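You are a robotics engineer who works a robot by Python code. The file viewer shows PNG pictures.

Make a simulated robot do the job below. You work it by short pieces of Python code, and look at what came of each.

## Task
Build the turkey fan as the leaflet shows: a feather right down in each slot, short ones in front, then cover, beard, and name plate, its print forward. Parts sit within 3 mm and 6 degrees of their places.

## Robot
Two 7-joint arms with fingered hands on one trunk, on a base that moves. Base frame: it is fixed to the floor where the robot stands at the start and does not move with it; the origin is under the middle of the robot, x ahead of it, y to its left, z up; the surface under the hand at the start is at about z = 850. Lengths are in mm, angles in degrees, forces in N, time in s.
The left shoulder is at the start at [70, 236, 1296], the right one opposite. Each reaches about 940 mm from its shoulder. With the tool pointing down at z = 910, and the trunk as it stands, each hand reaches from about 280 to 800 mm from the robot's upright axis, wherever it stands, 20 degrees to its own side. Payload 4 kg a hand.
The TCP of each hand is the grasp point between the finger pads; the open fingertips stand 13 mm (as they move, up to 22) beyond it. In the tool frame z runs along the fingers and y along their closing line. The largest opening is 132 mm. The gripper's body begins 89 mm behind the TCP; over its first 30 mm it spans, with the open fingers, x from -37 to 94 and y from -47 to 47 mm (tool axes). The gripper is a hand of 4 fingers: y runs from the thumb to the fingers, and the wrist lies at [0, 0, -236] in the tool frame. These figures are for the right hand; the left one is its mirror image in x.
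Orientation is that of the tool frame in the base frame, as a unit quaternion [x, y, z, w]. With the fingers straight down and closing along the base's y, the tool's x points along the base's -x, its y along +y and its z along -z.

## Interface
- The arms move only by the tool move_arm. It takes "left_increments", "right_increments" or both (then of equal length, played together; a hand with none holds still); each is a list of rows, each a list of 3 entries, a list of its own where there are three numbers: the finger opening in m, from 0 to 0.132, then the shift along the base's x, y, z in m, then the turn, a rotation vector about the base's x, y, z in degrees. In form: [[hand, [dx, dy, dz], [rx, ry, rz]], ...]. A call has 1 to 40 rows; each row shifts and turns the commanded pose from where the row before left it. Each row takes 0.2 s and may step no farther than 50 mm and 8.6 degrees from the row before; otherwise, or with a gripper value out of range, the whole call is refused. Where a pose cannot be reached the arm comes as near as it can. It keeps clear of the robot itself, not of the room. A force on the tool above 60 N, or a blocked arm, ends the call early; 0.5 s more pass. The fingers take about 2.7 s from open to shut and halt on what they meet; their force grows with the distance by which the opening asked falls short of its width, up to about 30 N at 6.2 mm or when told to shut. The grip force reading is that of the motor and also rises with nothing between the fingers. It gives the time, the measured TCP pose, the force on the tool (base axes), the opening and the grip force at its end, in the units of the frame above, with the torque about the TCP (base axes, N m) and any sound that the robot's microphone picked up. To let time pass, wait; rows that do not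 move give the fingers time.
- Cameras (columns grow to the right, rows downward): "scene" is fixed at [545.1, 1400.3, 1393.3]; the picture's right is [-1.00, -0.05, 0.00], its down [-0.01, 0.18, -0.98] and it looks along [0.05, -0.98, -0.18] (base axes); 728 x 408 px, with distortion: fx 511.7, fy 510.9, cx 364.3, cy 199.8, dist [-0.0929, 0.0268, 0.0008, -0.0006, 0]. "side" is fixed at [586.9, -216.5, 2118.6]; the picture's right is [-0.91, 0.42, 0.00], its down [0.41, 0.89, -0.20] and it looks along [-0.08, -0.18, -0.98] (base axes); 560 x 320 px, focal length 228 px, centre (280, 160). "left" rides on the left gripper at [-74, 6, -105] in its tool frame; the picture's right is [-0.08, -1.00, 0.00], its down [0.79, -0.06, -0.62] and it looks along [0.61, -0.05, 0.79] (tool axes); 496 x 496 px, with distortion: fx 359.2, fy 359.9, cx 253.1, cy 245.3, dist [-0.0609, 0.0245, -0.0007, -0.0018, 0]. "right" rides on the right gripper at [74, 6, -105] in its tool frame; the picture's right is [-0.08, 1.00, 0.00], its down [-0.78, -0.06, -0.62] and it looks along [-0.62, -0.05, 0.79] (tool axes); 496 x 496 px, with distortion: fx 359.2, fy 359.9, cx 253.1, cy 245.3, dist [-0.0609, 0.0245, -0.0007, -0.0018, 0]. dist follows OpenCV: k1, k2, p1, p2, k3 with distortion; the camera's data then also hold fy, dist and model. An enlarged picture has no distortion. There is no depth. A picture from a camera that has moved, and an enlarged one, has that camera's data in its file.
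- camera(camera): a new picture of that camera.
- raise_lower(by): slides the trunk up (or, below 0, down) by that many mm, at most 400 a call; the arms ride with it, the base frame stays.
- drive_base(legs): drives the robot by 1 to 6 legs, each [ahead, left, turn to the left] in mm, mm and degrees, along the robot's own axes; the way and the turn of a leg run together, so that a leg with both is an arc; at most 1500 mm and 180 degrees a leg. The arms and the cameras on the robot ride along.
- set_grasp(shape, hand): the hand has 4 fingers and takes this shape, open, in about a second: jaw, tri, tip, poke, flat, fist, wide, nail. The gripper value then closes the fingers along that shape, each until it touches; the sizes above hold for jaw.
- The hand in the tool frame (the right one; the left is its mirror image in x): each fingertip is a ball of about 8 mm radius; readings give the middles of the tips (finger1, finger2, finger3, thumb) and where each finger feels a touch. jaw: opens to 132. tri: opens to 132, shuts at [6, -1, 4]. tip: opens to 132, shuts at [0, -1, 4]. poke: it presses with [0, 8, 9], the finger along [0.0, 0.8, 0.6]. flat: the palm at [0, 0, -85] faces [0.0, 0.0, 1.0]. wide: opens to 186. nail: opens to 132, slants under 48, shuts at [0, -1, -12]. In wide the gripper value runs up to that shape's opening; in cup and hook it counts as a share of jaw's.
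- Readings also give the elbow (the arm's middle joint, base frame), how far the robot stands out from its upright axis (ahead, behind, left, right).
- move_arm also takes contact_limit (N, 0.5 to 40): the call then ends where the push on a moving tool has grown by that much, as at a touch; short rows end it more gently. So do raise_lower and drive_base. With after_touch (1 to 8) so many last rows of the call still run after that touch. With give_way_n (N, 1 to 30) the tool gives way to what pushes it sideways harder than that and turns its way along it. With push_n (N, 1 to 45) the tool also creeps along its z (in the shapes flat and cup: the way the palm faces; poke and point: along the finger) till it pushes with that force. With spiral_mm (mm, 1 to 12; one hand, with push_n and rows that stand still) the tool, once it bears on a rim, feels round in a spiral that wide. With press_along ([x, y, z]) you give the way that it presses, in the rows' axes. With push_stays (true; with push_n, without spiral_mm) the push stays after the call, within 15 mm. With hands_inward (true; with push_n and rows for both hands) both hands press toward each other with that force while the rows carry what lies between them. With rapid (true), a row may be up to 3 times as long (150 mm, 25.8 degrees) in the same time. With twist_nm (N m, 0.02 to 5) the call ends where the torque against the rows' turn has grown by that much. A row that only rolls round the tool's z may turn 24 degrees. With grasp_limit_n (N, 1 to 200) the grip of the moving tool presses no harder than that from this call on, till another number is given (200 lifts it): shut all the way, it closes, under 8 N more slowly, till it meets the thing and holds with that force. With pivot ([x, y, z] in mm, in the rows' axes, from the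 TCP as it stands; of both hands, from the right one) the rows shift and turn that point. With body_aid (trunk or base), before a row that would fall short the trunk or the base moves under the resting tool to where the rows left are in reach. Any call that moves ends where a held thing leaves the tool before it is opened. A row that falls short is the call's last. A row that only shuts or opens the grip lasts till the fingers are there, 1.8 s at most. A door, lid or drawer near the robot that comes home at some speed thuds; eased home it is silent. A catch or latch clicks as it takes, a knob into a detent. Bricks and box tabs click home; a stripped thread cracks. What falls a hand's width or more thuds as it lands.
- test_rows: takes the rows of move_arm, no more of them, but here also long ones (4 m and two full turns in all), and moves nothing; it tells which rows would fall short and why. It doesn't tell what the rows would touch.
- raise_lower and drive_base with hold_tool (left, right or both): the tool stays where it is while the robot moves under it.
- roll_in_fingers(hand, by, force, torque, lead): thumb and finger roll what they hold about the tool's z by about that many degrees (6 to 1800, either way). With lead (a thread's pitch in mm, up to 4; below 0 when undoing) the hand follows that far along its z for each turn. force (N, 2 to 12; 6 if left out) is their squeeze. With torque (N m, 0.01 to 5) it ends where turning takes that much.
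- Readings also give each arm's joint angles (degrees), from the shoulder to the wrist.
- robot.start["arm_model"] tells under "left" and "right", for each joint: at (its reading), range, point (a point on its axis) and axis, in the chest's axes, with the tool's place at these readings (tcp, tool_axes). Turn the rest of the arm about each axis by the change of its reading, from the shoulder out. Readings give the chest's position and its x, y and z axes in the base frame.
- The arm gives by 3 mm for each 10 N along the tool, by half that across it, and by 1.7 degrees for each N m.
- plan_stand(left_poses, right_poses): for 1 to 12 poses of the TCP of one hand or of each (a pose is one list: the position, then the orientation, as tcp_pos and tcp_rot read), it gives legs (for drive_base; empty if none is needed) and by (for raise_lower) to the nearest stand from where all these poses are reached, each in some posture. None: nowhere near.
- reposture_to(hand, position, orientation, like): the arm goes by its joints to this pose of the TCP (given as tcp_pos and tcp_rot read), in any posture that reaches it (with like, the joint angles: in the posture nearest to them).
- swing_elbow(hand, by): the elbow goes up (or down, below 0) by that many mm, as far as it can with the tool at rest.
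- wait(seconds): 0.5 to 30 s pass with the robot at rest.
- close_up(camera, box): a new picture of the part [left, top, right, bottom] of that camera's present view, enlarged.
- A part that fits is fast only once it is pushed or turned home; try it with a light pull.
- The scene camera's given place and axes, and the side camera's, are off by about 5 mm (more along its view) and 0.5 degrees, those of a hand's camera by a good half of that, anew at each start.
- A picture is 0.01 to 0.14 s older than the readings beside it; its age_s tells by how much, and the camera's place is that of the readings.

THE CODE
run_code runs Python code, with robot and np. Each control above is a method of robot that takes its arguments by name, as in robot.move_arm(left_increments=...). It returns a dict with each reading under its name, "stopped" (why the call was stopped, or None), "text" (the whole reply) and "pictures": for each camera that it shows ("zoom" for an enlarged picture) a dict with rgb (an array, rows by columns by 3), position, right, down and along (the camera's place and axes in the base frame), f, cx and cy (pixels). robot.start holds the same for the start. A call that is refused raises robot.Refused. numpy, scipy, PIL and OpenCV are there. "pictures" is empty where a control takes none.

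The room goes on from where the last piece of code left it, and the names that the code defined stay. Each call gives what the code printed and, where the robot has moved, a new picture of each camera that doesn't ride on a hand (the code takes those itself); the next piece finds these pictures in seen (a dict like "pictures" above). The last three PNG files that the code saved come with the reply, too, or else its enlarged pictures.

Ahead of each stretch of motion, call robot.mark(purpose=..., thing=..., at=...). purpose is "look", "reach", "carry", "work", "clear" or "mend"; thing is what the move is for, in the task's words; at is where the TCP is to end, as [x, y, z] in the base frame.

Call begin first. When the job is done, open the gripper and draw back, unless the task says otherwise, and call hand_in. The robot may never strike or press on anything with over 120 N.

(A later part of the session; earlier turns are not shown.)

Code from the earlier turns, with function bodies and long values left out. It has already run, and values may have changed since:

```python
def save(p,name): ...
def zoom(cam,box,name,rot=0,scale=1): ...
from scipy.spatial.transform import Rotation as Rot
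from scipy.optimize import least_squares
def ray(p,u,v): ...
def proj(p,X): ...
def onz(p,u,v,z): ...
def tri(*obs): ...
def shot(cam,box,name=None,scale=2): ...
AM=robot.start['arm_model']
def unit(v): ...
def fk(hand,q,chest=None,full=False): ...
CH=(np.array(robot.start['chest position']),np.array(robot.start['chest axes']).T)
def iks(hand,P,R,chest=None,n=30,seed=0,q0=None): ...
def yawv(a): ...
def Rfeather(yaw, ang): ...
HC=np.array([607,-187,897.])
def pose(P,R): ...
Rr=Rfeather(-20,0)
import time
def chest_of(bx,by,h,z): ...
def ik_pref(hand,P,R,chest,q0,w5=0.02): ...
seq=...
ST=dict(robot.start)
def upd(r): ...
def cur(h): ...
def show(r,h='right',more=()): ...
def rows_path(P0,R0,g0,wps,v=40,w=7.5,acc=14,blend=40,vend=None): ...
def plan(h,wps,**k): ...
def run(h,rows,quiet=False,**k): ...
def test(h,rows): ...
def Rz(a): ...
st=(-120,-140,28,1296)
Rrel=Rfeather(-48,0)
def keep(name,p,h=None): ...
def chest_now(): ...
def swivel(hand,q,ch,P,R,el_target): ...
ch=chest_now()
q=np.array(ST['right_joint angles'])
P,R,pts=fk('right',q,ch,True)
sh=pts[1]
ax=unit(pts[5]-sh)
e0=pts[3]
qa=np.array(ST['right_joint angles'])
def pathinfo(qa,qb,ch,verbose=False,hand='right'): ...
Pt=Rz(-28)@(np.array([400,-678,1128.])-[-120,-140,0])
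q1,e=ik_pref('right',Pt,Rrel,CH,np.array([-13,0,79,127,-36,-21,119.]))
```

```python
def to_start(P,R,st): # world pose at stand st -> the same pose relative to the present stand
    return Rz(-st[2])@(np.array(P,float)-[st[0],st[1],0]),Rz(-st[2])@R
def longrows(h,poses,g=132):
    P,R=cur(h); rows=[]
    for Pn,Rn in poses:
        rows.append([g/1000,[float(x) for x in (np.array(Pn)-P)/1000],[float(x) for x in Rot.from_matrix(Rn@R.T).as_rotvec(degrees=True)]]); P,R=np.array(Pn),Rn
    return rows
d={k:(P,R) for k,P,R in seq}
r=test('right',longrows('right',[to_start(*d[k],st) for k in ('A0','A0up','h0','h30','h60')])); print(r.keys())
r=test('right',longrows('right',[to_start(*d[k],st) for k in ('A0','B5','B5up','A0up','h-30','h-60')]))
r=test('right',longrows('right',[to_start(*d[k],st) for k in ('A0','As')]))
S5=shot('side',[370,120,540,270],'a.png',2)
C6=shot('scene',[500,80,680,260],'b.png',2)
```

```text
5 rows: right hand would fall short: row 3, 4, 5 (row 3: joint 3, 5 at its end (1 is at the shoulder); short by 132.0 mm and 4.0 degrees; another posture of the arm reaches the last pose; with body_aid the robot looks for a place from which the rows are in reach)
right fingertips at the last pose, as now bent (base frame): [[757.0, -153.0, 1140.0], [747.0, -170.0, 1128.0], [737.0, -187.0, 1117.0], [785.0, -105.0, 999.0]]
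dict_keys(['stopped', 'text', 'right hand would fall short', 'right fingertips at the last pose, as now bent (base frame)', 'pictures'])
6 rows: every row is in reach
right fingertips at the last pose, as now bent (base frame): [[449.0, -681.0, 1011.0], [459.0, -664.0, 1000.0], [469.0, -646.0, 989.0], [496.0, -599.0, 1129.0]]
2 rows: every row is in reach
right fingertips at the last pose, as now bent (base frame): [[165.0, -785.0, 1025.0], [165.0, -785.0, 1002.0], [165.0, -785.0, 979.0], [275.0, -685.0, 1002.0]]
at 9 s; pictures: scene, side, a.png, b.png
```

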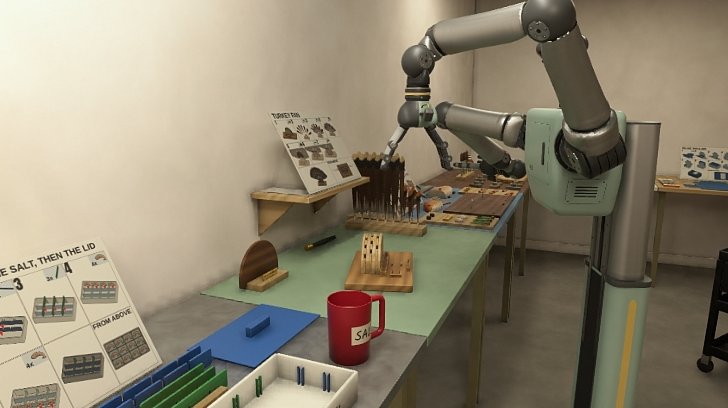

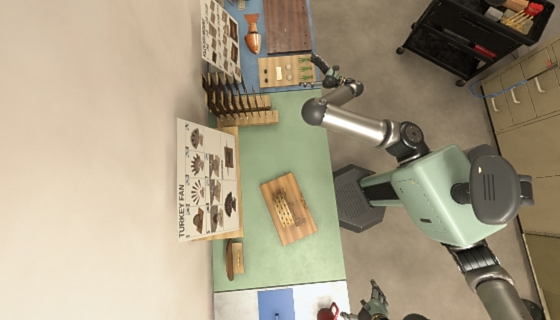

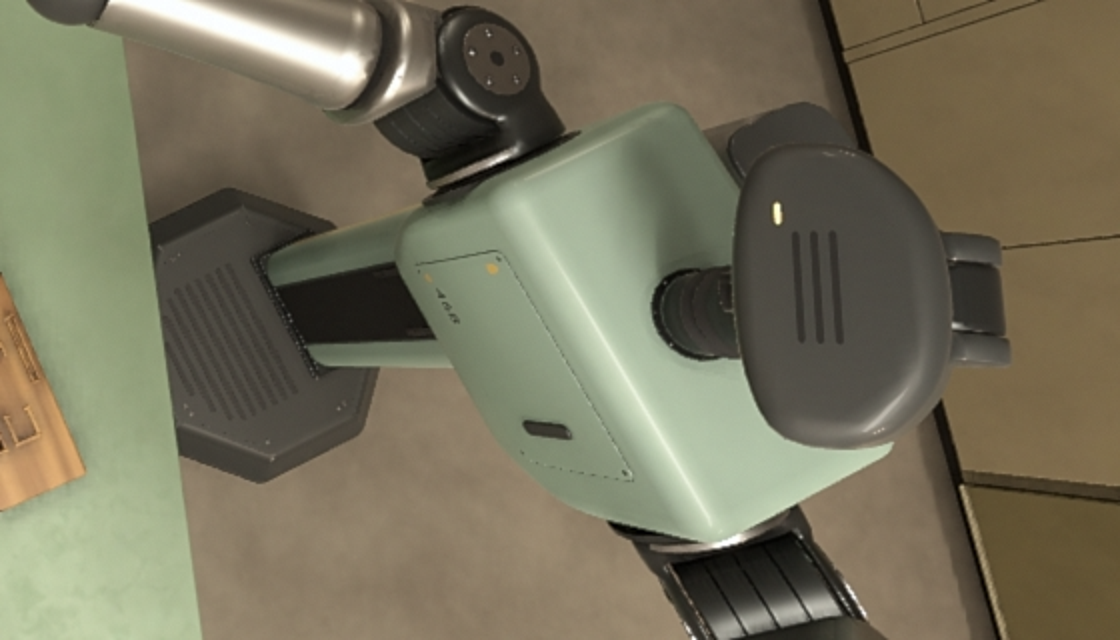

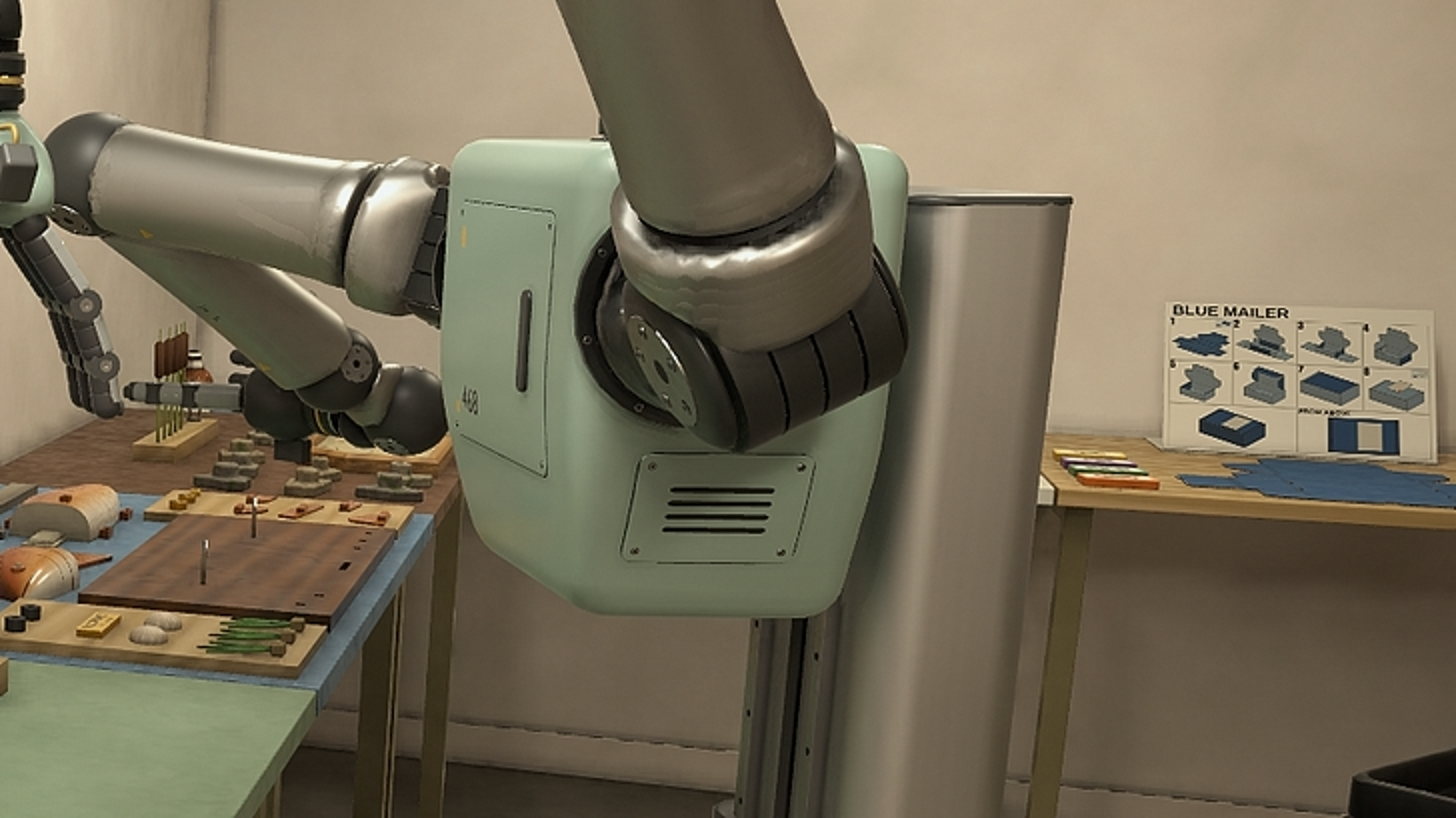

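```python
def torso_clear(hand,q,ch):
    P,R,pts=fk(hand,q,ch,True); out=[]
    loc=lambda X: ch[1].T@(X-ch[0])
    def dbox(X):
        lo=np.array([-45,-152,-165]); hi=np.array([132,152,100]); return np.linalg.norm(np.maximum(0,np.maximum(lo-X,X-hi)))
    a=loc(pts[1]); b=a+unit(loc(pts[2])-a)*340
    up=min(dbox(a+(b-a)*s)-(60-15*s) for s in np.linspace(.3,1,8))
    a=loc(pts[3]); b=loc(pts[5]); fo=min(dbox(a+(b-a)*s)-48 for s in np.linspace(0,1,8))
    return min(up,fo)
def manifold(hand,P,R,ch,q0,step=12,rng=(-130,130)):
    q,e=ik_pref(hand,P,R,ch,q0); _,_,pts=fk(hand,q,ch,True); sh=pts[1]; ax=unit(pts[5]-sh); e0=pts[3]; res=[]
    lim=np.array(AM[hand]['range'])
    for sgn in (1,-1):
        qq=q.copy()
        for a in range(0 if sgn>0 else step,rng[1],step):
            qq=swivel(hand,qq,ch,P,R,sh+Rot.from_rotvec(ax*np.radians(a*sgn)).apply(e0-sh))
            m=np.minimum(qq-lim[:,0],lim[:,1]-qq); res.append((a*sgn,qq,m.min(),m.argmin()+1,torso_clear(hand,qq,ch),fk(hand,qq,ch,True)[2][3]))
    return sorted(res,key=lambda x:x[0])
chS=chest_of(*st)
d['pre']=(np.array([400,-678,1128.]),Rr)
for k,qs in [('pre',[-17,1,97,132,-49,-18,135]),('A0',[-9,7,88,116,-42,-19,118]),('A0up',[-18,33,96,124,-60,-35,155]),('h-60',[5,-7,67,118,-40,-23,159]),('h0',[17,5,-10,129,59,-43,51]),('h60',[33,-11,-38,67,69,-14,25]),('As',[-17,-8,85,113,-35,-2,111])]:
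    print(k)
    for a,q,m,j,c,el in manifold('right',np.array(d[k][0],float),d[k][1],chS,np.array(qs,float)):
        if m>-3: print('  ',a,q.round(0),'margin %.0f j%d clear %.0f'%(m,j,c),el.round(0))
```

```text
pre
   -48 [-60.   6.  65. 131.   2. -11. 143.] margin 6 j1 clear 37 [-171. -510. 1113.]
   -36 [-49.   2.  72. 131. -11. -11. 140.] margin 13 j4 clear 30 [-152. -472. 1062.]
   -24 [-38.  -1.  80. 131. -24. -12. 136.] margin 13 j4 clear 25 [-120. -437. 1019.]
   -12 [-27.  -2.  88. 130. -36. -14. 133.] margin 14 j4 clear 22 [ -75. -406.  985.]
   0 [-16.  -2.  96. 130. -48. -15. 130.] margin 14 j4 clear 23 [ -24. -381.  963.]
   12 [ -6.  -0. 104. 129. -60. -18. 127.] margin 15 j4 clear 26 [  32. -362.  951.]
   24 [  4.   3. 111. 129. -71. -20. 125.] margin 13 j5 clear 31 [  88. -351.  951.]
   36 [ 13.   7. 117. 128. -82. -23. 123.] margin 2 j5 clear 38 [ 143. -348.  961.]
A0
   -60 [-60.  24.  57. 117.  13. -14. 146.] margin 6 j1 clear 68 [ -93. -583. 1126.]
   -48 [-50.  19.  62. 117.   2. -13. 140.] margin 16 j1 clear 59 [ -88. -548. 1078.]
   -36 [-40.  14.  68. 117. -10. -14. 134.] margin 26 j1 clear 51 [ -70. -511. 1034.]
   -24 [-29.  10.  74. 117. -21. -15. 129.] margin 27 j4 clear 45 [ -40. -473.  999.]
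   -12 [-19.   8.  81. 117. -32. -17. 123.] margin 27 j4 clear 41 [  -1. -437.  974.]
   0 [ -9.   7.  88. 116. -42. -19. 118.] margin 28 j4 clear 39 [  45. -405.  959.]
   12 [  1.   7.  95. 115. -52. -23. 113.] margin 29 j4 clear 39 [  94. -379.  956.]
   24 [ 11.   8. 102. 114. -62. -27. 109.] margin 22 j5 clear 41 [ 145. -359.  962.]
   36 [ 21.  10. 109. 113. -71. -31. 105.] margin 13 j5 clear 45 [ 194. -347.  978.]
   48 [ 29.  13. 115. 112. -81. -36. 102.] margin 3 j5 clear 50 [ 239. -342. 1002.]
A0up
   -48 [-69.  31.  92. 126. -18. -26. 173.] margin -3 j1 clear 79 [ -80. -623. 1196.]
   -36 [-56.  32.  93. 126. -29. -28. 168.] margin 4 j7 clear 80 [ -52. -611. 1141.]
   -24 [-43.  32.  94. 126. -40. -29. 163.] margin 9 j7 clear 81 [ -15. -593. 1095.]
   -12 [-30.  33.  95. 125. -50. -32. 159.] margin 13 j7 clear 82 [  30. -573. 1060.]
   0 [-18.  33.  96. 124. -60. -35. 155.] margin 17 j7 clear 83 [  80. -550. 1038.]
   12 [ -6.  34.  97. 124. -70. -38. 152.] margin 14 j5 clear 84 [ 131. -527. 1029.]
   24 [  6.  35.  98. 123. -79. -42. 149.] margin 5 j5 clear 85 [ 181. -505. 1032.]
h-60
   -24 [-13.   4.  50. 119. -19. -18. 170.] margin 2 j7 clear 34 [  27. -389.  956.]
   -12 [ -5.  -2.  58. 118. -30. -20. 164.] margin 8 j7 clear 23 [  52. -335.  948.]
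   0 [  5.  -7.  67. 118. -40. -23. 159.] margin 13 j7 clear 9 [  84. -287.  950.]
   12 [ 14. -10.  77. 117. -50. -26. 154.] margin 13 j2 clear -1 [ 122. -245.  962.]
   24 [ 24. -12.  87. 116. -60. -29. 150.] margin 11 j2 clear -6 [ 162. -213.  982.]
   36 [ 34. -12.  97. 115. -69. -33. 146.] margin 11 j2 clear 1 [ 204. -190. 1008.]
   48 [ 43. -10. 107. 114. -78. -38. 143.] margin 6 j5 clear 8 [ 244. -179. 1039.]
h0
   -24 [ 23.  24. -26. 127.  78. -49.  58.] margin 6 j5 clear 68 [ 249. -361. 1011.]
   -12 [ 19.  15. -18. 128.  68. -46.  55.] margin 16 j5 clear 53 [ 216. -321.  988.]
   0 [ 17.   5. -10. 129.  59. -43.  51.] margin 15 j4 clear 35 [ 182. -275.  975.]
   12 [ 16.  -6.  -3. 129.  49. -41.  47.] margin 15 j4 clear 12 [ 150. -224.  975.]
   24 [ 17. -17.   4. 130.  39. -39.  43.] margin 6 j2 clear -19 [ 122. -171.  987.]
h60
   -120 [  79.    8. -128.   70.   62.  -97.   98.] margin 18 j6 clear 47 [ 364. -181. 1213.]
   -108 [  79.    8. -128.   69.   65.  -97.   95.] margin 18 j6 clear 46 [ 362. -178. 1210.]
   -96 [  77.    6. -128.   65.   75.  -96.   86.] margin 9 j5 clear 43 [ 355. -171. 1200.]
   -36 [ 46.   0. -70.  61.  84. -43.  41.] margin -0 j5 clear 27 [ 271. -171. 1065.]
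   -24 [ 41.  -3. -59.  63.  80. -33.  36.] margin 4 j5 clear 22 [ 247. -166. 1049.]
   -12 [ 37.  -7. -48.  65.  75. -23.  31.] margin 9 j5 clear 14 [ 221. -157. 1035.]
   0 [ 33. -11. -38.  67.  70. -14.  25.] margin 12 j2 clear 2 [ 193. -145. 1027.]
   12 [ 29. -17. -28.  69.  63.  -6.  19.] margin 6 j2 clear -16 [ 164. -130. 1023.]
   24 [ 26. -23. -18.  72.  55.   1.  12.] margin 0 j2 clear -36 [ 135. -112. 1026.]
As
   -72 [-68.  25.  33. 113.  41.  -3. 145.] margin -2 j1 clear 70 [-111. -592. 1159.]
   -60 [-62.  17.  39. 114.  29.  -0. 140.] margin 4 j1 clear 57 [-132. -555. 1122.]
   -48 [-55.  10.  47. 114.  16.   1. 134.] margin 11 j1 clear 44 [-141. -512. 1083.]
   -36 [-47.   3.  55. 114.   3.   2. 128.] margin 19 j1 clear 32 [-136. -468. 1046.]
   -24 [-37.  -2.  64. 114. -10.   2. 122.] margin 21 j2 clear 22 [-116. -424. 1011.]
   -12 [-28.  -6.  74. 114. -22.   1. 117.] margin 17 j2 clear 11 [ -84. -384.  983.]
   0 [-17.  -8.  85. 113. -35.  -2. 111.] margin 15 j2 clear 6 [ -43. -350.  963.]
   12 [ -7.  -8.  95. 112. -46.  -5. 106.] margin 15 j2 clear 6 [   5. -324.  951.]
   24 [  2.  -6. 105. 111. -58.  -9. 102.] margin 17 j2 clear 11 [  56. -307.  948.]
   36 [ 11.  -3. 114. 110. -68. -13.  98.] margin 16 j5 clear 20 [ 108. -299.  952.]
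   48 [ 19.   1. 122. 109. -78. -18.  95.] margin 6 j5 clear 28 [ 157. -300.  964.]
at 9 s; pictures: none, as the robot has not moved
```

```python
def _prep(hand):
    m=AM[hand]; A=np.array([unit(a) for a in m['axis']]); Pp=np.array(m['point'],float)
    K=[np.array([[0,-a[2],a[1]],[a[2],0,-a[0]],[-a[1],a[0],0]]) for a in A]
    return A,Pp,K,[k@k for k in K],np.array(m['at']),np.array(m['tcp']),np.array(m['tool_axes']).T,np.array(m['range'])
PRE={h:_prep(h) for h in('left','right')}; I3=np.eye(3)
def fkj(hand,q):
    A,Pp,K,K2,at,tcp,Rt,lim=PRE[hand]; R=I3; t=np.zeros(3); pts=np.zeros((7,3)); ax=np.zeros((7,3)); th=np.radians(q-at); s=np.sin(th); c=1-np.cos(th)
    for i in range(7):
        pts[i]=R@Pp[i]+t; ax[i]=R@A[i]; R=R@(I3+s[i]*K[i]+c[i]*K2[i]); t=pts[i]-R@Pp[i]
    P=R@tcp+t; J=np.vstack([np.cross(ax,P-pts).T,ax.T*300])
    return P,R@Rt,pts,J
def gn(hand,q,P,R,it=12):
    for k in range(it):
        p,r,pts,J=fkj(hand,q); E=R@r.T; e=np.r_[P-p,150*np.array([E[2,1]-E[1,2],E[0,2]-E[2,0],E[1,0]-E[0,1]])]
        n=np.linalg.norm(e)
        if n<0.3: break
        dq=J.T@np.linalg.solve(J@J.T+np.eye(6)*20,e); q=q+np.degrees(dq)*min(1,0.4/np.abs(dq).max())
    return q,n,pts,J
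def tclear(pts):
    lo=np.array([-45,-152,-165]); hi=np.array([132,152,100]); s=np.linspace(.3,1,6)[:,None]
    U=pts[1]+unit(pts[2]-pts[1])*340*s; F=pts[3]+(pts[5]-pts[3])*np.linspace(0,1,5)[:,None]
    db=lambda X: np.linalg.norm(np.maximum(0,np.maximum(lo-X,X-hi)),axis=1)
    return min((db(U)-(60-15*s[:,0])).min(),(db(F)-48).min())
def walk(hand,q,P,R):
    for _ in range(3):
        p,r,_,_=fkj(hand,q); n=int(max(np.linalg.norm(P-p)/80,Rot.from_matrix(R@r.T).magnitude()/0.4))+1
        rv=Rot.from_matrix(R@r.T).as_rotvec()
        for i in range(1,n+1): q,e,pts,J=gn(hand,q,p+(P-p)*i/n,Rot.from_rotvec(rv*i/n).as_matrix()@r,6)
        if e<1: break
    return q,e,pts,J
def best(hand,Pw,Rw,ch,q0,N=9):
    P=ch[1].T@(np.array(Pw,float)-ch[0]); R=ch[1].T@Rw; lim=PRE[hand][7]
    q,e,pts,J=walk(hand,np.array(q0,float),P,R); out=[]
    if e>1: return (-99,q,0,0,None),[]
    for sgn in (1,-1):
        qq=q.copy(); Jq=J; prev=None
        for k in range(N):
            nv=np.linalg.svd(Jq)[2][-1]
            if prev is None: nv=nv*sgn*np.sign(nv[4]+1e-9)
            elif nv@prev<0: nv=-nv
            prev=nv; qq,e,pts,Jq=gn(hand,qq+nv*(12 if k or sgn<0 else 0),P,R,5)
            if e>1: break
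            m=np.minimum(qq-lim[:,0],lim[:,1]-qq).min(); c=tclear(pts); el=ch[1]@pts[3]+ch[0]
            tb=max(321-(el@yawv(-20)),el[2]-858)-55
            out.append((min(m,(c-15)/1.5,tb/1.5,88-abs(qq[5])),qq.copy(),m,c,el))
    return max(out,key=lambda x:x[0]),out
keys={'pre':[-17,1,97,132,-49,-18,135],'A0up':[-18,33,96,124,-60,-35,155],'B5':[9,47,80,51,-36,-8,93],'B5up':[47,52,83,62,-40,-46,73],'h-60':[5,-7,67,118,-40,-23,159],'h-30':[-1,2,33,134,-4,-45,125],'h0':[17,5,-10,129,59,-43,51],'h30':[25,-6,-26,105,66,-25,27],'h60':[33,-11,-38,67,69,-14,25],'As':[-17,-8,85,113,-35,-2,111],'s42':[7,0,-27,103,60,-13,33],'s-42':[-22,12,8,125,28,-20,138]}
def stand_from_shoulder(sx,sy,h,z): b=np.array([sx,sy,0])-Rz(h)@np.array([70,-238,0]); return (b[0],b[1],h,z)
t0=time.time(); res=[]
for sx in (-40,0,50):
  for sy in (-380,-315,-250):
    for h in (10,28,45):
      for z in (1230,1296,1360):
        s_=stand_from_shoulder(sx,sy,h,z); c_=chest_of(*s_)
        sc=[best('right',*d[k],c_,keys[k],6)[0][0] for k in keys]; res.append((min(sc),(sx,sy,h,z),np.round(sc)))
res.sort(key=lambda x:-x[0]); print(list(keys),time.time()-t0)
for x in res[:14]: print(x)
```

```text
['pre', 'A0up', 'B5', 'B5up', 'h-60', 'h-30', 'h0', 'h30', 'h60', 'As', 's42', 's-42'] 12.995974063873291
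(np.float64(17.618289969686998), (-40, -315, 45, 1230), array([19., 24., 25., 33., 18., 24., 32., 21., 19., 19., 22., 26.]))
(np.float64(14.266953128260553), (0, -315, 45, 1230), array([15., 15., 42., 45., 14., 16., 24., 15., 14., 15., 18., 20.]))
(np.float64(12.906850570569967), (-40, -315, 28, 1230), array([19., 24., 25., 33., 13., 24., 29., 16., 14., 24., 20., 26.]))
(np.float64(12.391673083852794), (50, -250, 45, 1296), array([16., 23., 19., 36., 15., 13., 12., 18., 13., 16., 22., 19.]))
(np.float64(12.304480048205884), (0, -315, 45, 1296), array([15., 26., 35., 45., 12., 20., 25., 18., 14., 16., 19., 27.]))
(np.float64(10.958708057042193), (0, -315, 45, 1360), array([13., 27., 12., 45., 11., 24., 28., 20., 16., 14., 21., 24.]))
(np.float64(10.058805747447423), (-40, -380, 45, 1230), array([10., 19., 51., 53., 15., 25., 24., 17., 16., 13., 19., 28.]))
(np.float64(9.10416996706626), (0, -315, 28, 1296), array([17., 27., 35., 47.,  9., 19., 25., 14., 11., 19., 17., 27.]))
(np.float64(8.397986491020342), (50, -315, 45, 1296), array([10., 19., 47., 39.,  8., 11., 16., 12.,  9., 11., 15., 21.]))
(np.float64(8.347273081229844), (50, -250, 28, 1296), array([19., 24., 19., 38.,  8., 13., 12., 14., 10., 18., 21., 20.]))
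(np.float64(8.105876231985349), (0, -315, 28, 1230), array([15., 15., 43., 45., 10., 16., 22., 10.,  8., 20., 15., 20.]))
(np.float64(7.876516587287767), (50, -250, 45, 1230), array([19., 14., 27., 37.,  8., 11., 11., 14., 11., 16., 20., 13.]))
(np.float64(7.291202895197799), (50, -250, 28, 1230), array([22., 15., 32., 36.,  8.,  9., 11.,  9.,  7., 18., 18., 12.]))
(np.float64(6.5531774326866525), (50, -315, 45, 1230), array([11.,  7., 45., 41., 10.,  7., 15., 10.,  9., 11., 14., 13.]))
at 9 s; pictures: none, as the robot has not moved
```

```python
res=[]
for sx in (-70,-40,-10):
  for sy in (-330,-295,-260):
    for h in (42,50,58):
      for z in (1245,1296):
        s_=stand_from_shoulder(sx,sy,h,z); c_=chest_of(*s_)
        sc=[best('right',*d[k],c_,keys[k],7)[0][0] for k in keys]; res.append((round(min(sc),1),(sx,sy,h,z),np.round(sc)))
res.sort(key=lambda x:-x[0]); print(list(keys))
for x in res[:10]: print(x)
print([x for x in res if x[1][3]==1296][:4])
```

```text
['pre', 'A0up', 'B5', 'B5up', 'h-60', 'h-30', 'h0', 'h30', 'h60', 'As', 's42', 's-42']
(np.float64(18.1), (-10, -295, 50, 1245), array([20., 23., 27., 38., 20., 19., 24., 21., 18., 18., 24., 23.]))
(np.float64(17.8), (-40, -330, 50, 1245), array([18., 25., 31., 41., 22., 24., 31., 21., 21., 19., 22., 28.]))
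(np.float64(17.8), (-40, -330, 50, 1296), array([19., 30., 20., 42., 21., 27., 33., 23., 24., 18., 23., 27.]))
(np.float64(17.0), (-40, -330, 58, 1245), array([18., 26., 29., 41., 25., 24., 33., 25., 22., 17., 25., 27.]))
(np.float64(15.7), (-40, -330, 42, 1245), array([18., 26., 32., 41., 16., 24., 31., 20., 21., 18., 23., 28.]))
(np.float64(15.2), (-40, -330, 42, 1296), array([17., 30., 20., 42., 15., 27., 34., 20., 23., 19., 23., 28.]))
(np.float64(14.9), (-10, -330, 50, 1296), array([16., 25., 36., 41., 15., 21., 28., 18., 16., 15., 20., 27.]))
(np.float64(14.5), (-10, -330, 50, 1245), array([14., 18., 43., 44., 16., 19., 27., 18., 16., 16., 20., 24.]))
(np.float64(14.5), (-10, -295, 42, 1245), array([20., 21., 29., 38., 15., 19., 25., 18., 16., 18., 20., 23.]))
(np.float64(14.4), (-10, -295, 58, 1245), array([18., 20., 23., 38., 23., 19., 25., 21., 20., 14., 22., 23.]))
[(np.float64(17.8), (-40, -330, 50, 1296), array([19., 30., 20., 42., 21., 27., 33., 23., 24., 18., 23., 27.])), (np.float64(15.2), (-40, -330, 42, 1296), array([17., 30., 20., 42., 15., 27., 34., 20., 23., 19., 23., 28.])), (np.float64(14.9), (-10, -330, 50, 1296), array([16., 25., 36., 41., 15., 21., 28., 18., 16., 15., 20., 27.])), (np.float64(14.1), (-40, -330, 58, 1296), array([18., 30., 20., 42., 23., 27., 33., 26., 24., 14., 26., 25.]))]
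at 9 s; pictures: none, as the robot has not moved
```

```python
st=stand_from_shoulder(-30,-330,50,1296); chS=chest_of(*st); print(st)
for k in keys:
    b,o=best('right',*d[k],chS,keys[k],9); print('%5s'%k,round(b[0]),b[1].round(0),round(b[2]),round(b[3]),b[4].round(0))
b,o=best('right',*d['pre'],chS,keys['pre'],9)
Pt,Rt=to_start(*d['pre'],st); print(Pt)
for x in o: print(round(x[0]),x[1].round(0),round(x[3]),np.round(pathinfo(qa,x[1],CH)))
pathinfo(qa,b[1],CH,True)
```

```text
(np.float64(-257.3137101403745), np.float64(-230.63965991293213), 50, 1296)
  pre 18 [ 14.  10. 123. 123. -66. -32. 111.] 18 45 [  81. -337.  966.]
 A0up 28 [-10.  34. 108. 116. -55. -46. 136.] 28 83 [ 100. -515. 1031.]
   B5 28 [-35.  60.  69.  30.  -2.  14. 141.] 28 115 [ 164. -590. 1169.]
 B5up 44 [ 48.  70. 102.  46. -19. -43.  41.] 44 122 [ 268. -499. 1232.]
 h-60 19 [ 54.   9. 119. 101. -65. -44. 120.] 19 45 [ 206. -180. 1088.]
 h-30 25 [-21.  37.  36. 119.  23. -45. 147.] 25 88 [  97. -526. 1038.]
   h0 31 [ 19.  20.  12. 113.  48. -44.  69.] 31 62 [ 154. -307. 1001.]
  h30 21 [ 34.  16. -11.  87.  63. -32.  45.] 21 54 [ 176. -222. 1036.]
  h60 24 [ 60.  24. -82.  45.  58. -64.  82.] 26 69 [ 241. -182. 1134.]
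   As 17 [ 21.   8. 130. 104. -63. -21.  86.] 17 40 [  91. -297.  971.]
  s42 22 [ 17.  17. -13.  87.  62. -22.  48.] 22 56 [ 125. -290.  987.]
 s-42 27 [-17.  18.  25. 112.  32. -23. 145.] 27 58 [  20. -457.  976.]
[  79.82 -791.09 1128.  ]
7 [-13.  -1. 104. 125. -37. -24. 122.] 25 [43. 24.]
5 [-20.  -2.  98. 125. -29. -23. 125.] 23 [48. 18.]
5 [-27.  -2.  93. 125. -22. -22. 128.] 22 [55. 11.]
5 [-35.  -2.  87. 126. -15. -21. 131.] 22 [64.  6.]
6 [-42.  -2.  82. 126.  -8. -21. 134.] 23 [74.  1.]
7 [-49.  -0.  77. 126.  -0. -21. 137.] 26 [86.  0.]
10 [-56.   2.  71. 126.   7. -21. 140.] 29 [98.  0.]
3 [-63.   4.  67. 126.  15. -21. 143.] 34 [112.   0.]
-3 [-69.   7.  62. 125.  22. -22. 146.] 40 [127.   0.]
9 [ -6.   1. 109. 124. -44. -25. 119.] 29 [39. 31.]
12 [  1.   4. 114. 124. -51. -27. 116.] 33 [43. 37.]
16 [  7.   7. 119. 124. -59. -29. 114.] 39 [49. 43.]
18 [ 14.  10. 123. 123. -66. -32. 111.] 45 [54. 48.]
11 [ 20.  15. 128. 122. -73. -34. 109.] 52 [58. 53.]
3 [ 26.  19. 132. 122. -81. -37. 107.] 60 [62. 57.]
-5 [ 32.  24. 135. 121. -89. -40. 105.] 68 [65. 61.]
-13 [ 38.  29. 139. 120. -97. -44. 104.] 76 [68. 64.]
-21 [  43.   35.  142.  119. -105.  -47.  104.] 84 [71. 67.]
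     [ 207. -720. 1148.] [ 0.7 -0.7 -0. ] [  48. -544. 1149.] [ 334. -457. 1350.]
     [ 184. -736. 1114.] [ 0.6 -0.8 -0.2] [  41. -553. 1158.] [ 348. -446. 1308.]
     [ 152. -753. 1090.] [ 0.5 -0.8 -0.3] [  36. -562. 1166.] [ 355. -433. 1263.]
     [ 119. -769. 1079.] [ 0.4 -0.8 -0.4] [  35. -568. 1172.] [ 355. -421. 1217.]
     [  88. -784. 1080.] [ 0.2 -0.9 -0.4] [  35. -574. 1175.] [ 346. -408. 1170.]
     [  64. -797. 1090.] [ 0.1 -0.9 -0.4] [  36. -577. 1173.] [ 328. -395. 1124.]
     [  51. -806. 1105.] [ 0.1 -1.  -0.3] [  35. -579. 1169.] [ 303. -381. 1081.]
     [  48. -812. 1119.] [ 0.1 -1.  -0.2] [  32. -579. 1160.] [ 270. -368. 1042.]
     [  54. -811. 1130.] [ 0.1 -1.  -0.1] [  26. -577. 1150.] [ 230. -354. 1009.]
     [  65. -804. 1133.] [ 0.2 -1.  -0. ] [  14. -573. 1138.] [ 184. -339.  983.]
     [  78. -789. 1126.] [ 0.3 -0.9 -0. ] [  -3. -567. 1127.] [ 134. -325.  964.]
at 9 s; pictures: none, as the robot has not moved
```

```python
d['pre']=(np.array([400,-678,1112.]),Rr)
b,o=best('right',*d['pre'],chS,keys['pre'],9)
Pt,Rt=to_start(*d['pre'],st); print(b,pathinfo(qa,b[1],CH))
robot.mark(purpose='mend',thing='right arm posture, for the first long feather',at=[float(x) for x in Pt])
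try:
    r=robot.reposture_to(hand='right',position=[float(x) for x in Pt],orientation=pose(Pt,Rt)[3:],like=[float(x) for x in b[1]]); show(r,'right',('elbow','robot x'))
except robot.Refused as e: print('refused',e)
```

```text
(np.float64(18.257953195135524), array([ 14.52,   8.95, 123.76, 121.46, -64.69, -29.97, 108.27]), np.float64(19.30704524294414), np.float64(42.386929792703285), array([  76.13, -328.21,  964.24])) (np.float64(45.54276323633202), np.float64(35.71894310223206))
stop: None | t 11.7 | P [  79.3 -791.2 1111.3] x [-0.003, -0.002, 1.0] z [0.344, -0.939, -0.0] | F [-0.2, 0.4, 0.5] T [0.02, 0.02, 0.04] | w 131.9 g 0.1 | q [151.4, 61.4, 104.6, 122.3, -51.6, -106.0, -23.3]
   > left_elbow: [236.7, 386.1, 1559.1]
   > right_elbow: [147.8, -554.7, 1413.8]
   > robot x, y, heading: [-1.5, 1.6, 0.0]
at 12 s; pictures: scene, side
```

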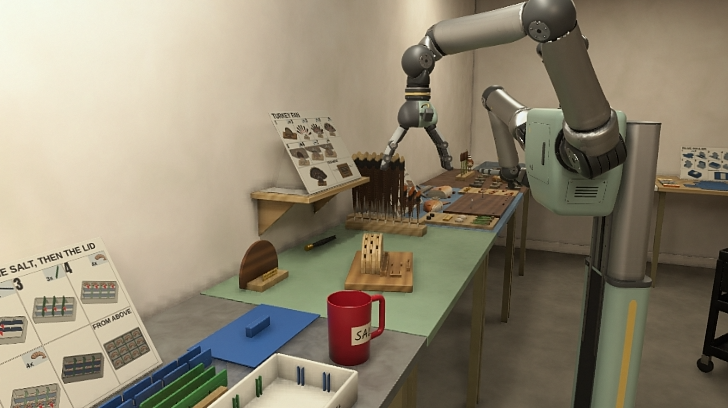

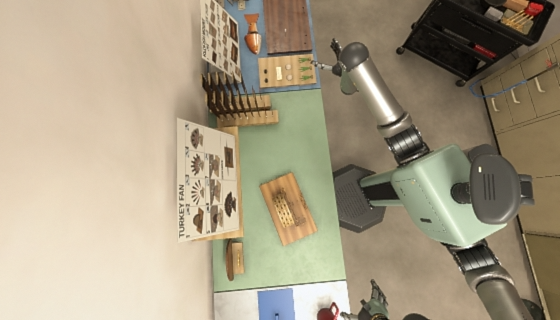

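```python
for a in (-50,-40,-20,-10,10,20,40,50):
    R=Rfeather(-2.3,a); d['h%d'%a]=(HC+R[:,0]*330,R)
def probe(st_,names):
    r=robot.test_rows(right_increments=longrows('right',[to_start(*d[k],st_) for k in names]))
    t=r['text'].split('\n')[0]; return t.replace('right hand would fall short','SHORT').replace('with body_aid the robot looks for a place from which the rows are in reach','')
for s_ in [(-30,-330,50,1296),(-30,-250,50,1296),(-30,-250,70,1296),(-30,-330,70,1296),(20,-200,60,1296)]:
    st_=stand_from_shoulder(*s_); print(s_)
    for names in (['A0','A0up','h0','h20','h40','h60'],['A0','B5','B5up','A0up','h-30','h-60'],['A0','As','A0up','s-42','s0','s42']):
        print('    ',probe(st_,names))
```

```text
(-30, -330, 50, 1296)
     every row is in reach
     every row is in reach
     SHORT: row 4, 5, 6 (row 4: joint 3, 5 at its end (1 is at the shoulder); short by 13.0 mm and 1.0 degrees; another posture of the arm reaches the last pose; )
(-30, -250, 50, 1296)
     every row is in reach
     SHORT: row 2, 3 (row 2: the arm is stretched; short by 50.0 mm and 0.0 degrees; another posture of the arm reaches the last pose; )
     SHORT: row 5, 6 (row 5: joint 3, 5 at its end (1 is at the shoulder); short by 46.0 mm and 14.0 degrees; another posture of the arm reaches the last pose; )
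(-30, -250, 70, 1296)
     every row is in reach
     SHORT: row 2, 3 (row 2: the arm is stretched; short by 48.0 mm and 0.0 degrees; another posture of the arm reaches the last pose; )
     SHORT: row 6 (row 6: joint 3 at its end (1 is at the shoulder); short by 71.0 mm and 22.0 degrees; another posture of the arm reaches the last pose; )
(-30, -330, 70, 1296)
     every row is in reach
     every row is in reach
     SHORT: row 6 (row 6: joint 3 at its end (1 is at the shoulder); short by 134.0 mm and 42.0 degrees; another posture of the arm reaches the last pose; )
(20, -200, 60, 1296)
     every row is in reach
     SHORT: row 2, 3 (row 2: the arm is stretched; short by 60.0 mm and 0.0 degrees; another posture of the arm reaches the last pose; )
     SHORT: row 6 (row 6: joint 3, 7 at its end (1 is at the shoulder); short by 65.0 mm and 20.0 degrees; another posture of the arm reaches the last pose; )
at 12 s; pictures: scene, side
```

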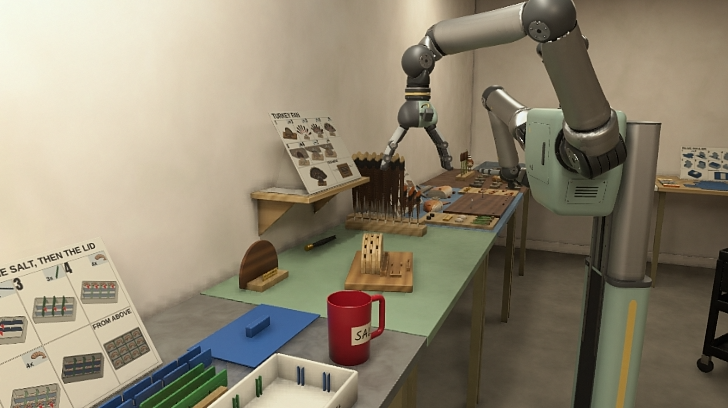

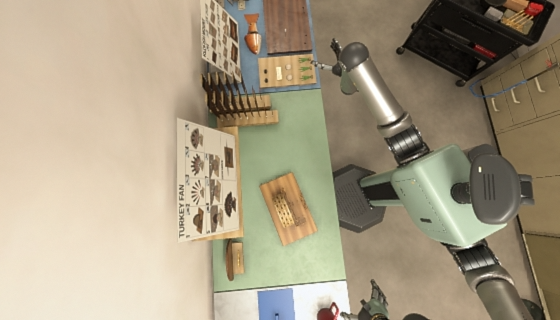

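```python
th=np.radians(50); V=lambda t: np.array([[np.sin(t),-(1-np.cos(t))],[1-np.cos(t),np.sin(t)]])/t
net=np.array([st[0]+1.5,st[1]-1.6]); al=np.linalg.solve(V(th),net); print(al)
P,R=cur('right'); Dv=yawv(-20); Lv=yawv(70)
for s in np.linspace(.1,1,10):
    b=V(th*s)@al*s; X=Rz(50*s)@P+[b[0],b[1],0]; X2=Rz(50*s)@P+[al[0]*s,al[1]*s,0]; print(round(s,1),X.round(0),round(X@Dv),round(X@Lv),'| straight',round(X2@Dv),round(X2@Lv))
robot.mark(purpose='reach',thing='first long feather',at=[400,-678,1112])
r=robot.drive_base(legs=[[float(al[0]),float(al[1]),50]]); show(r,'right',('elbow','robot x','chest'))
p=keep('R4',robot.camera(camera='right')['pictures']['right'],'right'); save(p,'a.png')
p=keep('L8',robot.camera(camera='left')['pictures']['left'],'left'); save(p,'b.png')
```

```text
[-340.7  -105.69]
0.1 [ 114. -793. 1111.] 379 -706 | straight 378 -705
0.2 [ 150. -792. 1111.] 412 -693 | straight 407 -689
0.3 [ 184. -788. 1111.] 443 -678 | straight 434 -667
0.4 [ 219. -781. 1111.] 473 -659 | straight 456 -641
0.5 [ 253. -771. 1111.] 501 -638 | straight 474 -611
0.6 [ 285. -758. 1111.] 527 -615 | straight 487 -577
0.7 [ 317. -743. 1111.] 552 -590 | straight 495 -540
0.8 [ 347. -724. 1111.] 574 -562 | straight 498 -500
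0.9 [ 375. -703. 1111.] 593 -533 | straight 495 -457
1.0 [ 401. -680. 1111.] 610 -502 | straight 487 -412
stop: None | t 14.8 | P [ 401.6 -679.7 1111.3] x [-0.0, -0.001, 1.0] z [0.941, -0.338, -0.0] | F [0.2, 0.6, -0.2] T [0.02, -0.02, -0.01] | w 131.9 g 0.1 | q [151.4, 61.4, 104.6, 122.3, -51.6, -106.0, -23.3]
   > left_elbow: [-401.8, 200.6, 1560.2]
   > right_elbow: [261.3, -481.2, 1417.3]
   > robot x, y, heading: [-257.3, -233.8, 50.0]
   > chest position: [-254.2, -233.3, 1296.1]
   > chest axes: [[0.6413, 0.7673, -0.0012], [-0.7673, 0.6413, 0.0013], [0.0018, 0.0001, 1.0]]
at 15 s; pictures: scene, side, a.png, b.png
```

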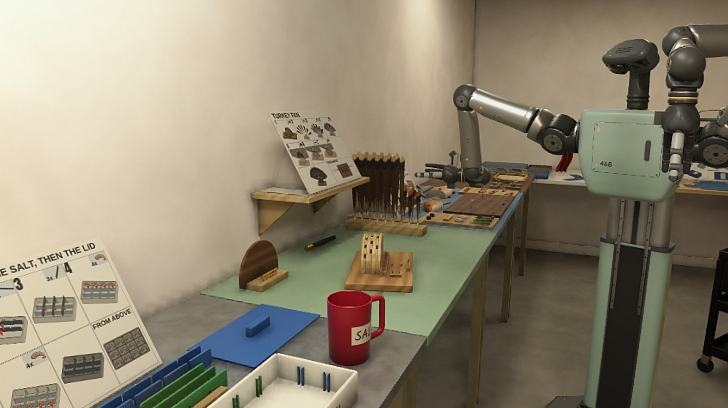

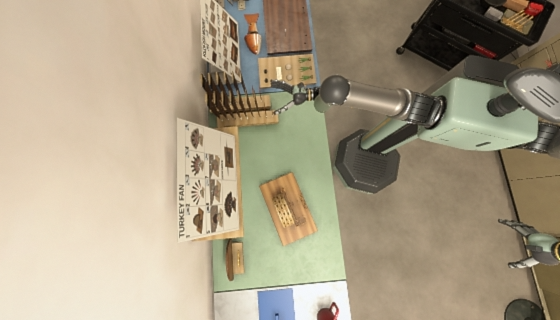

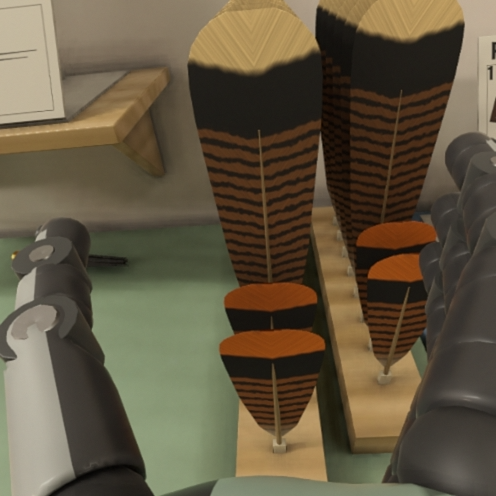

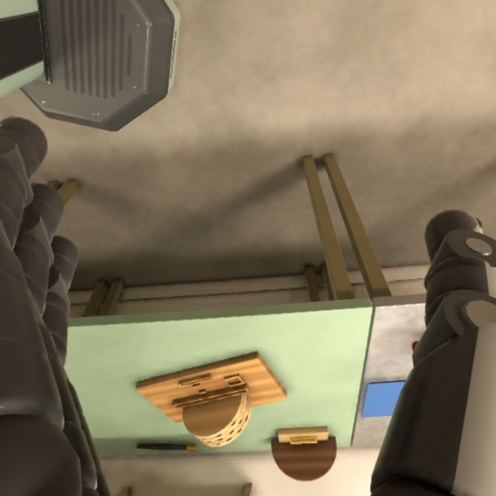

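```python
R5=keep('R5',shot('right',[220,320,420,496],'a.png',2),'right')
R6=keep('R6',shot('right',[110,0,410,300],'b.png',2),'right')
L9=keep('L9',shot('left',[130,330,345,490],'c.png',2),'left')
```

```text
at 15 s; pictures: a.png, b.png, c.png
```

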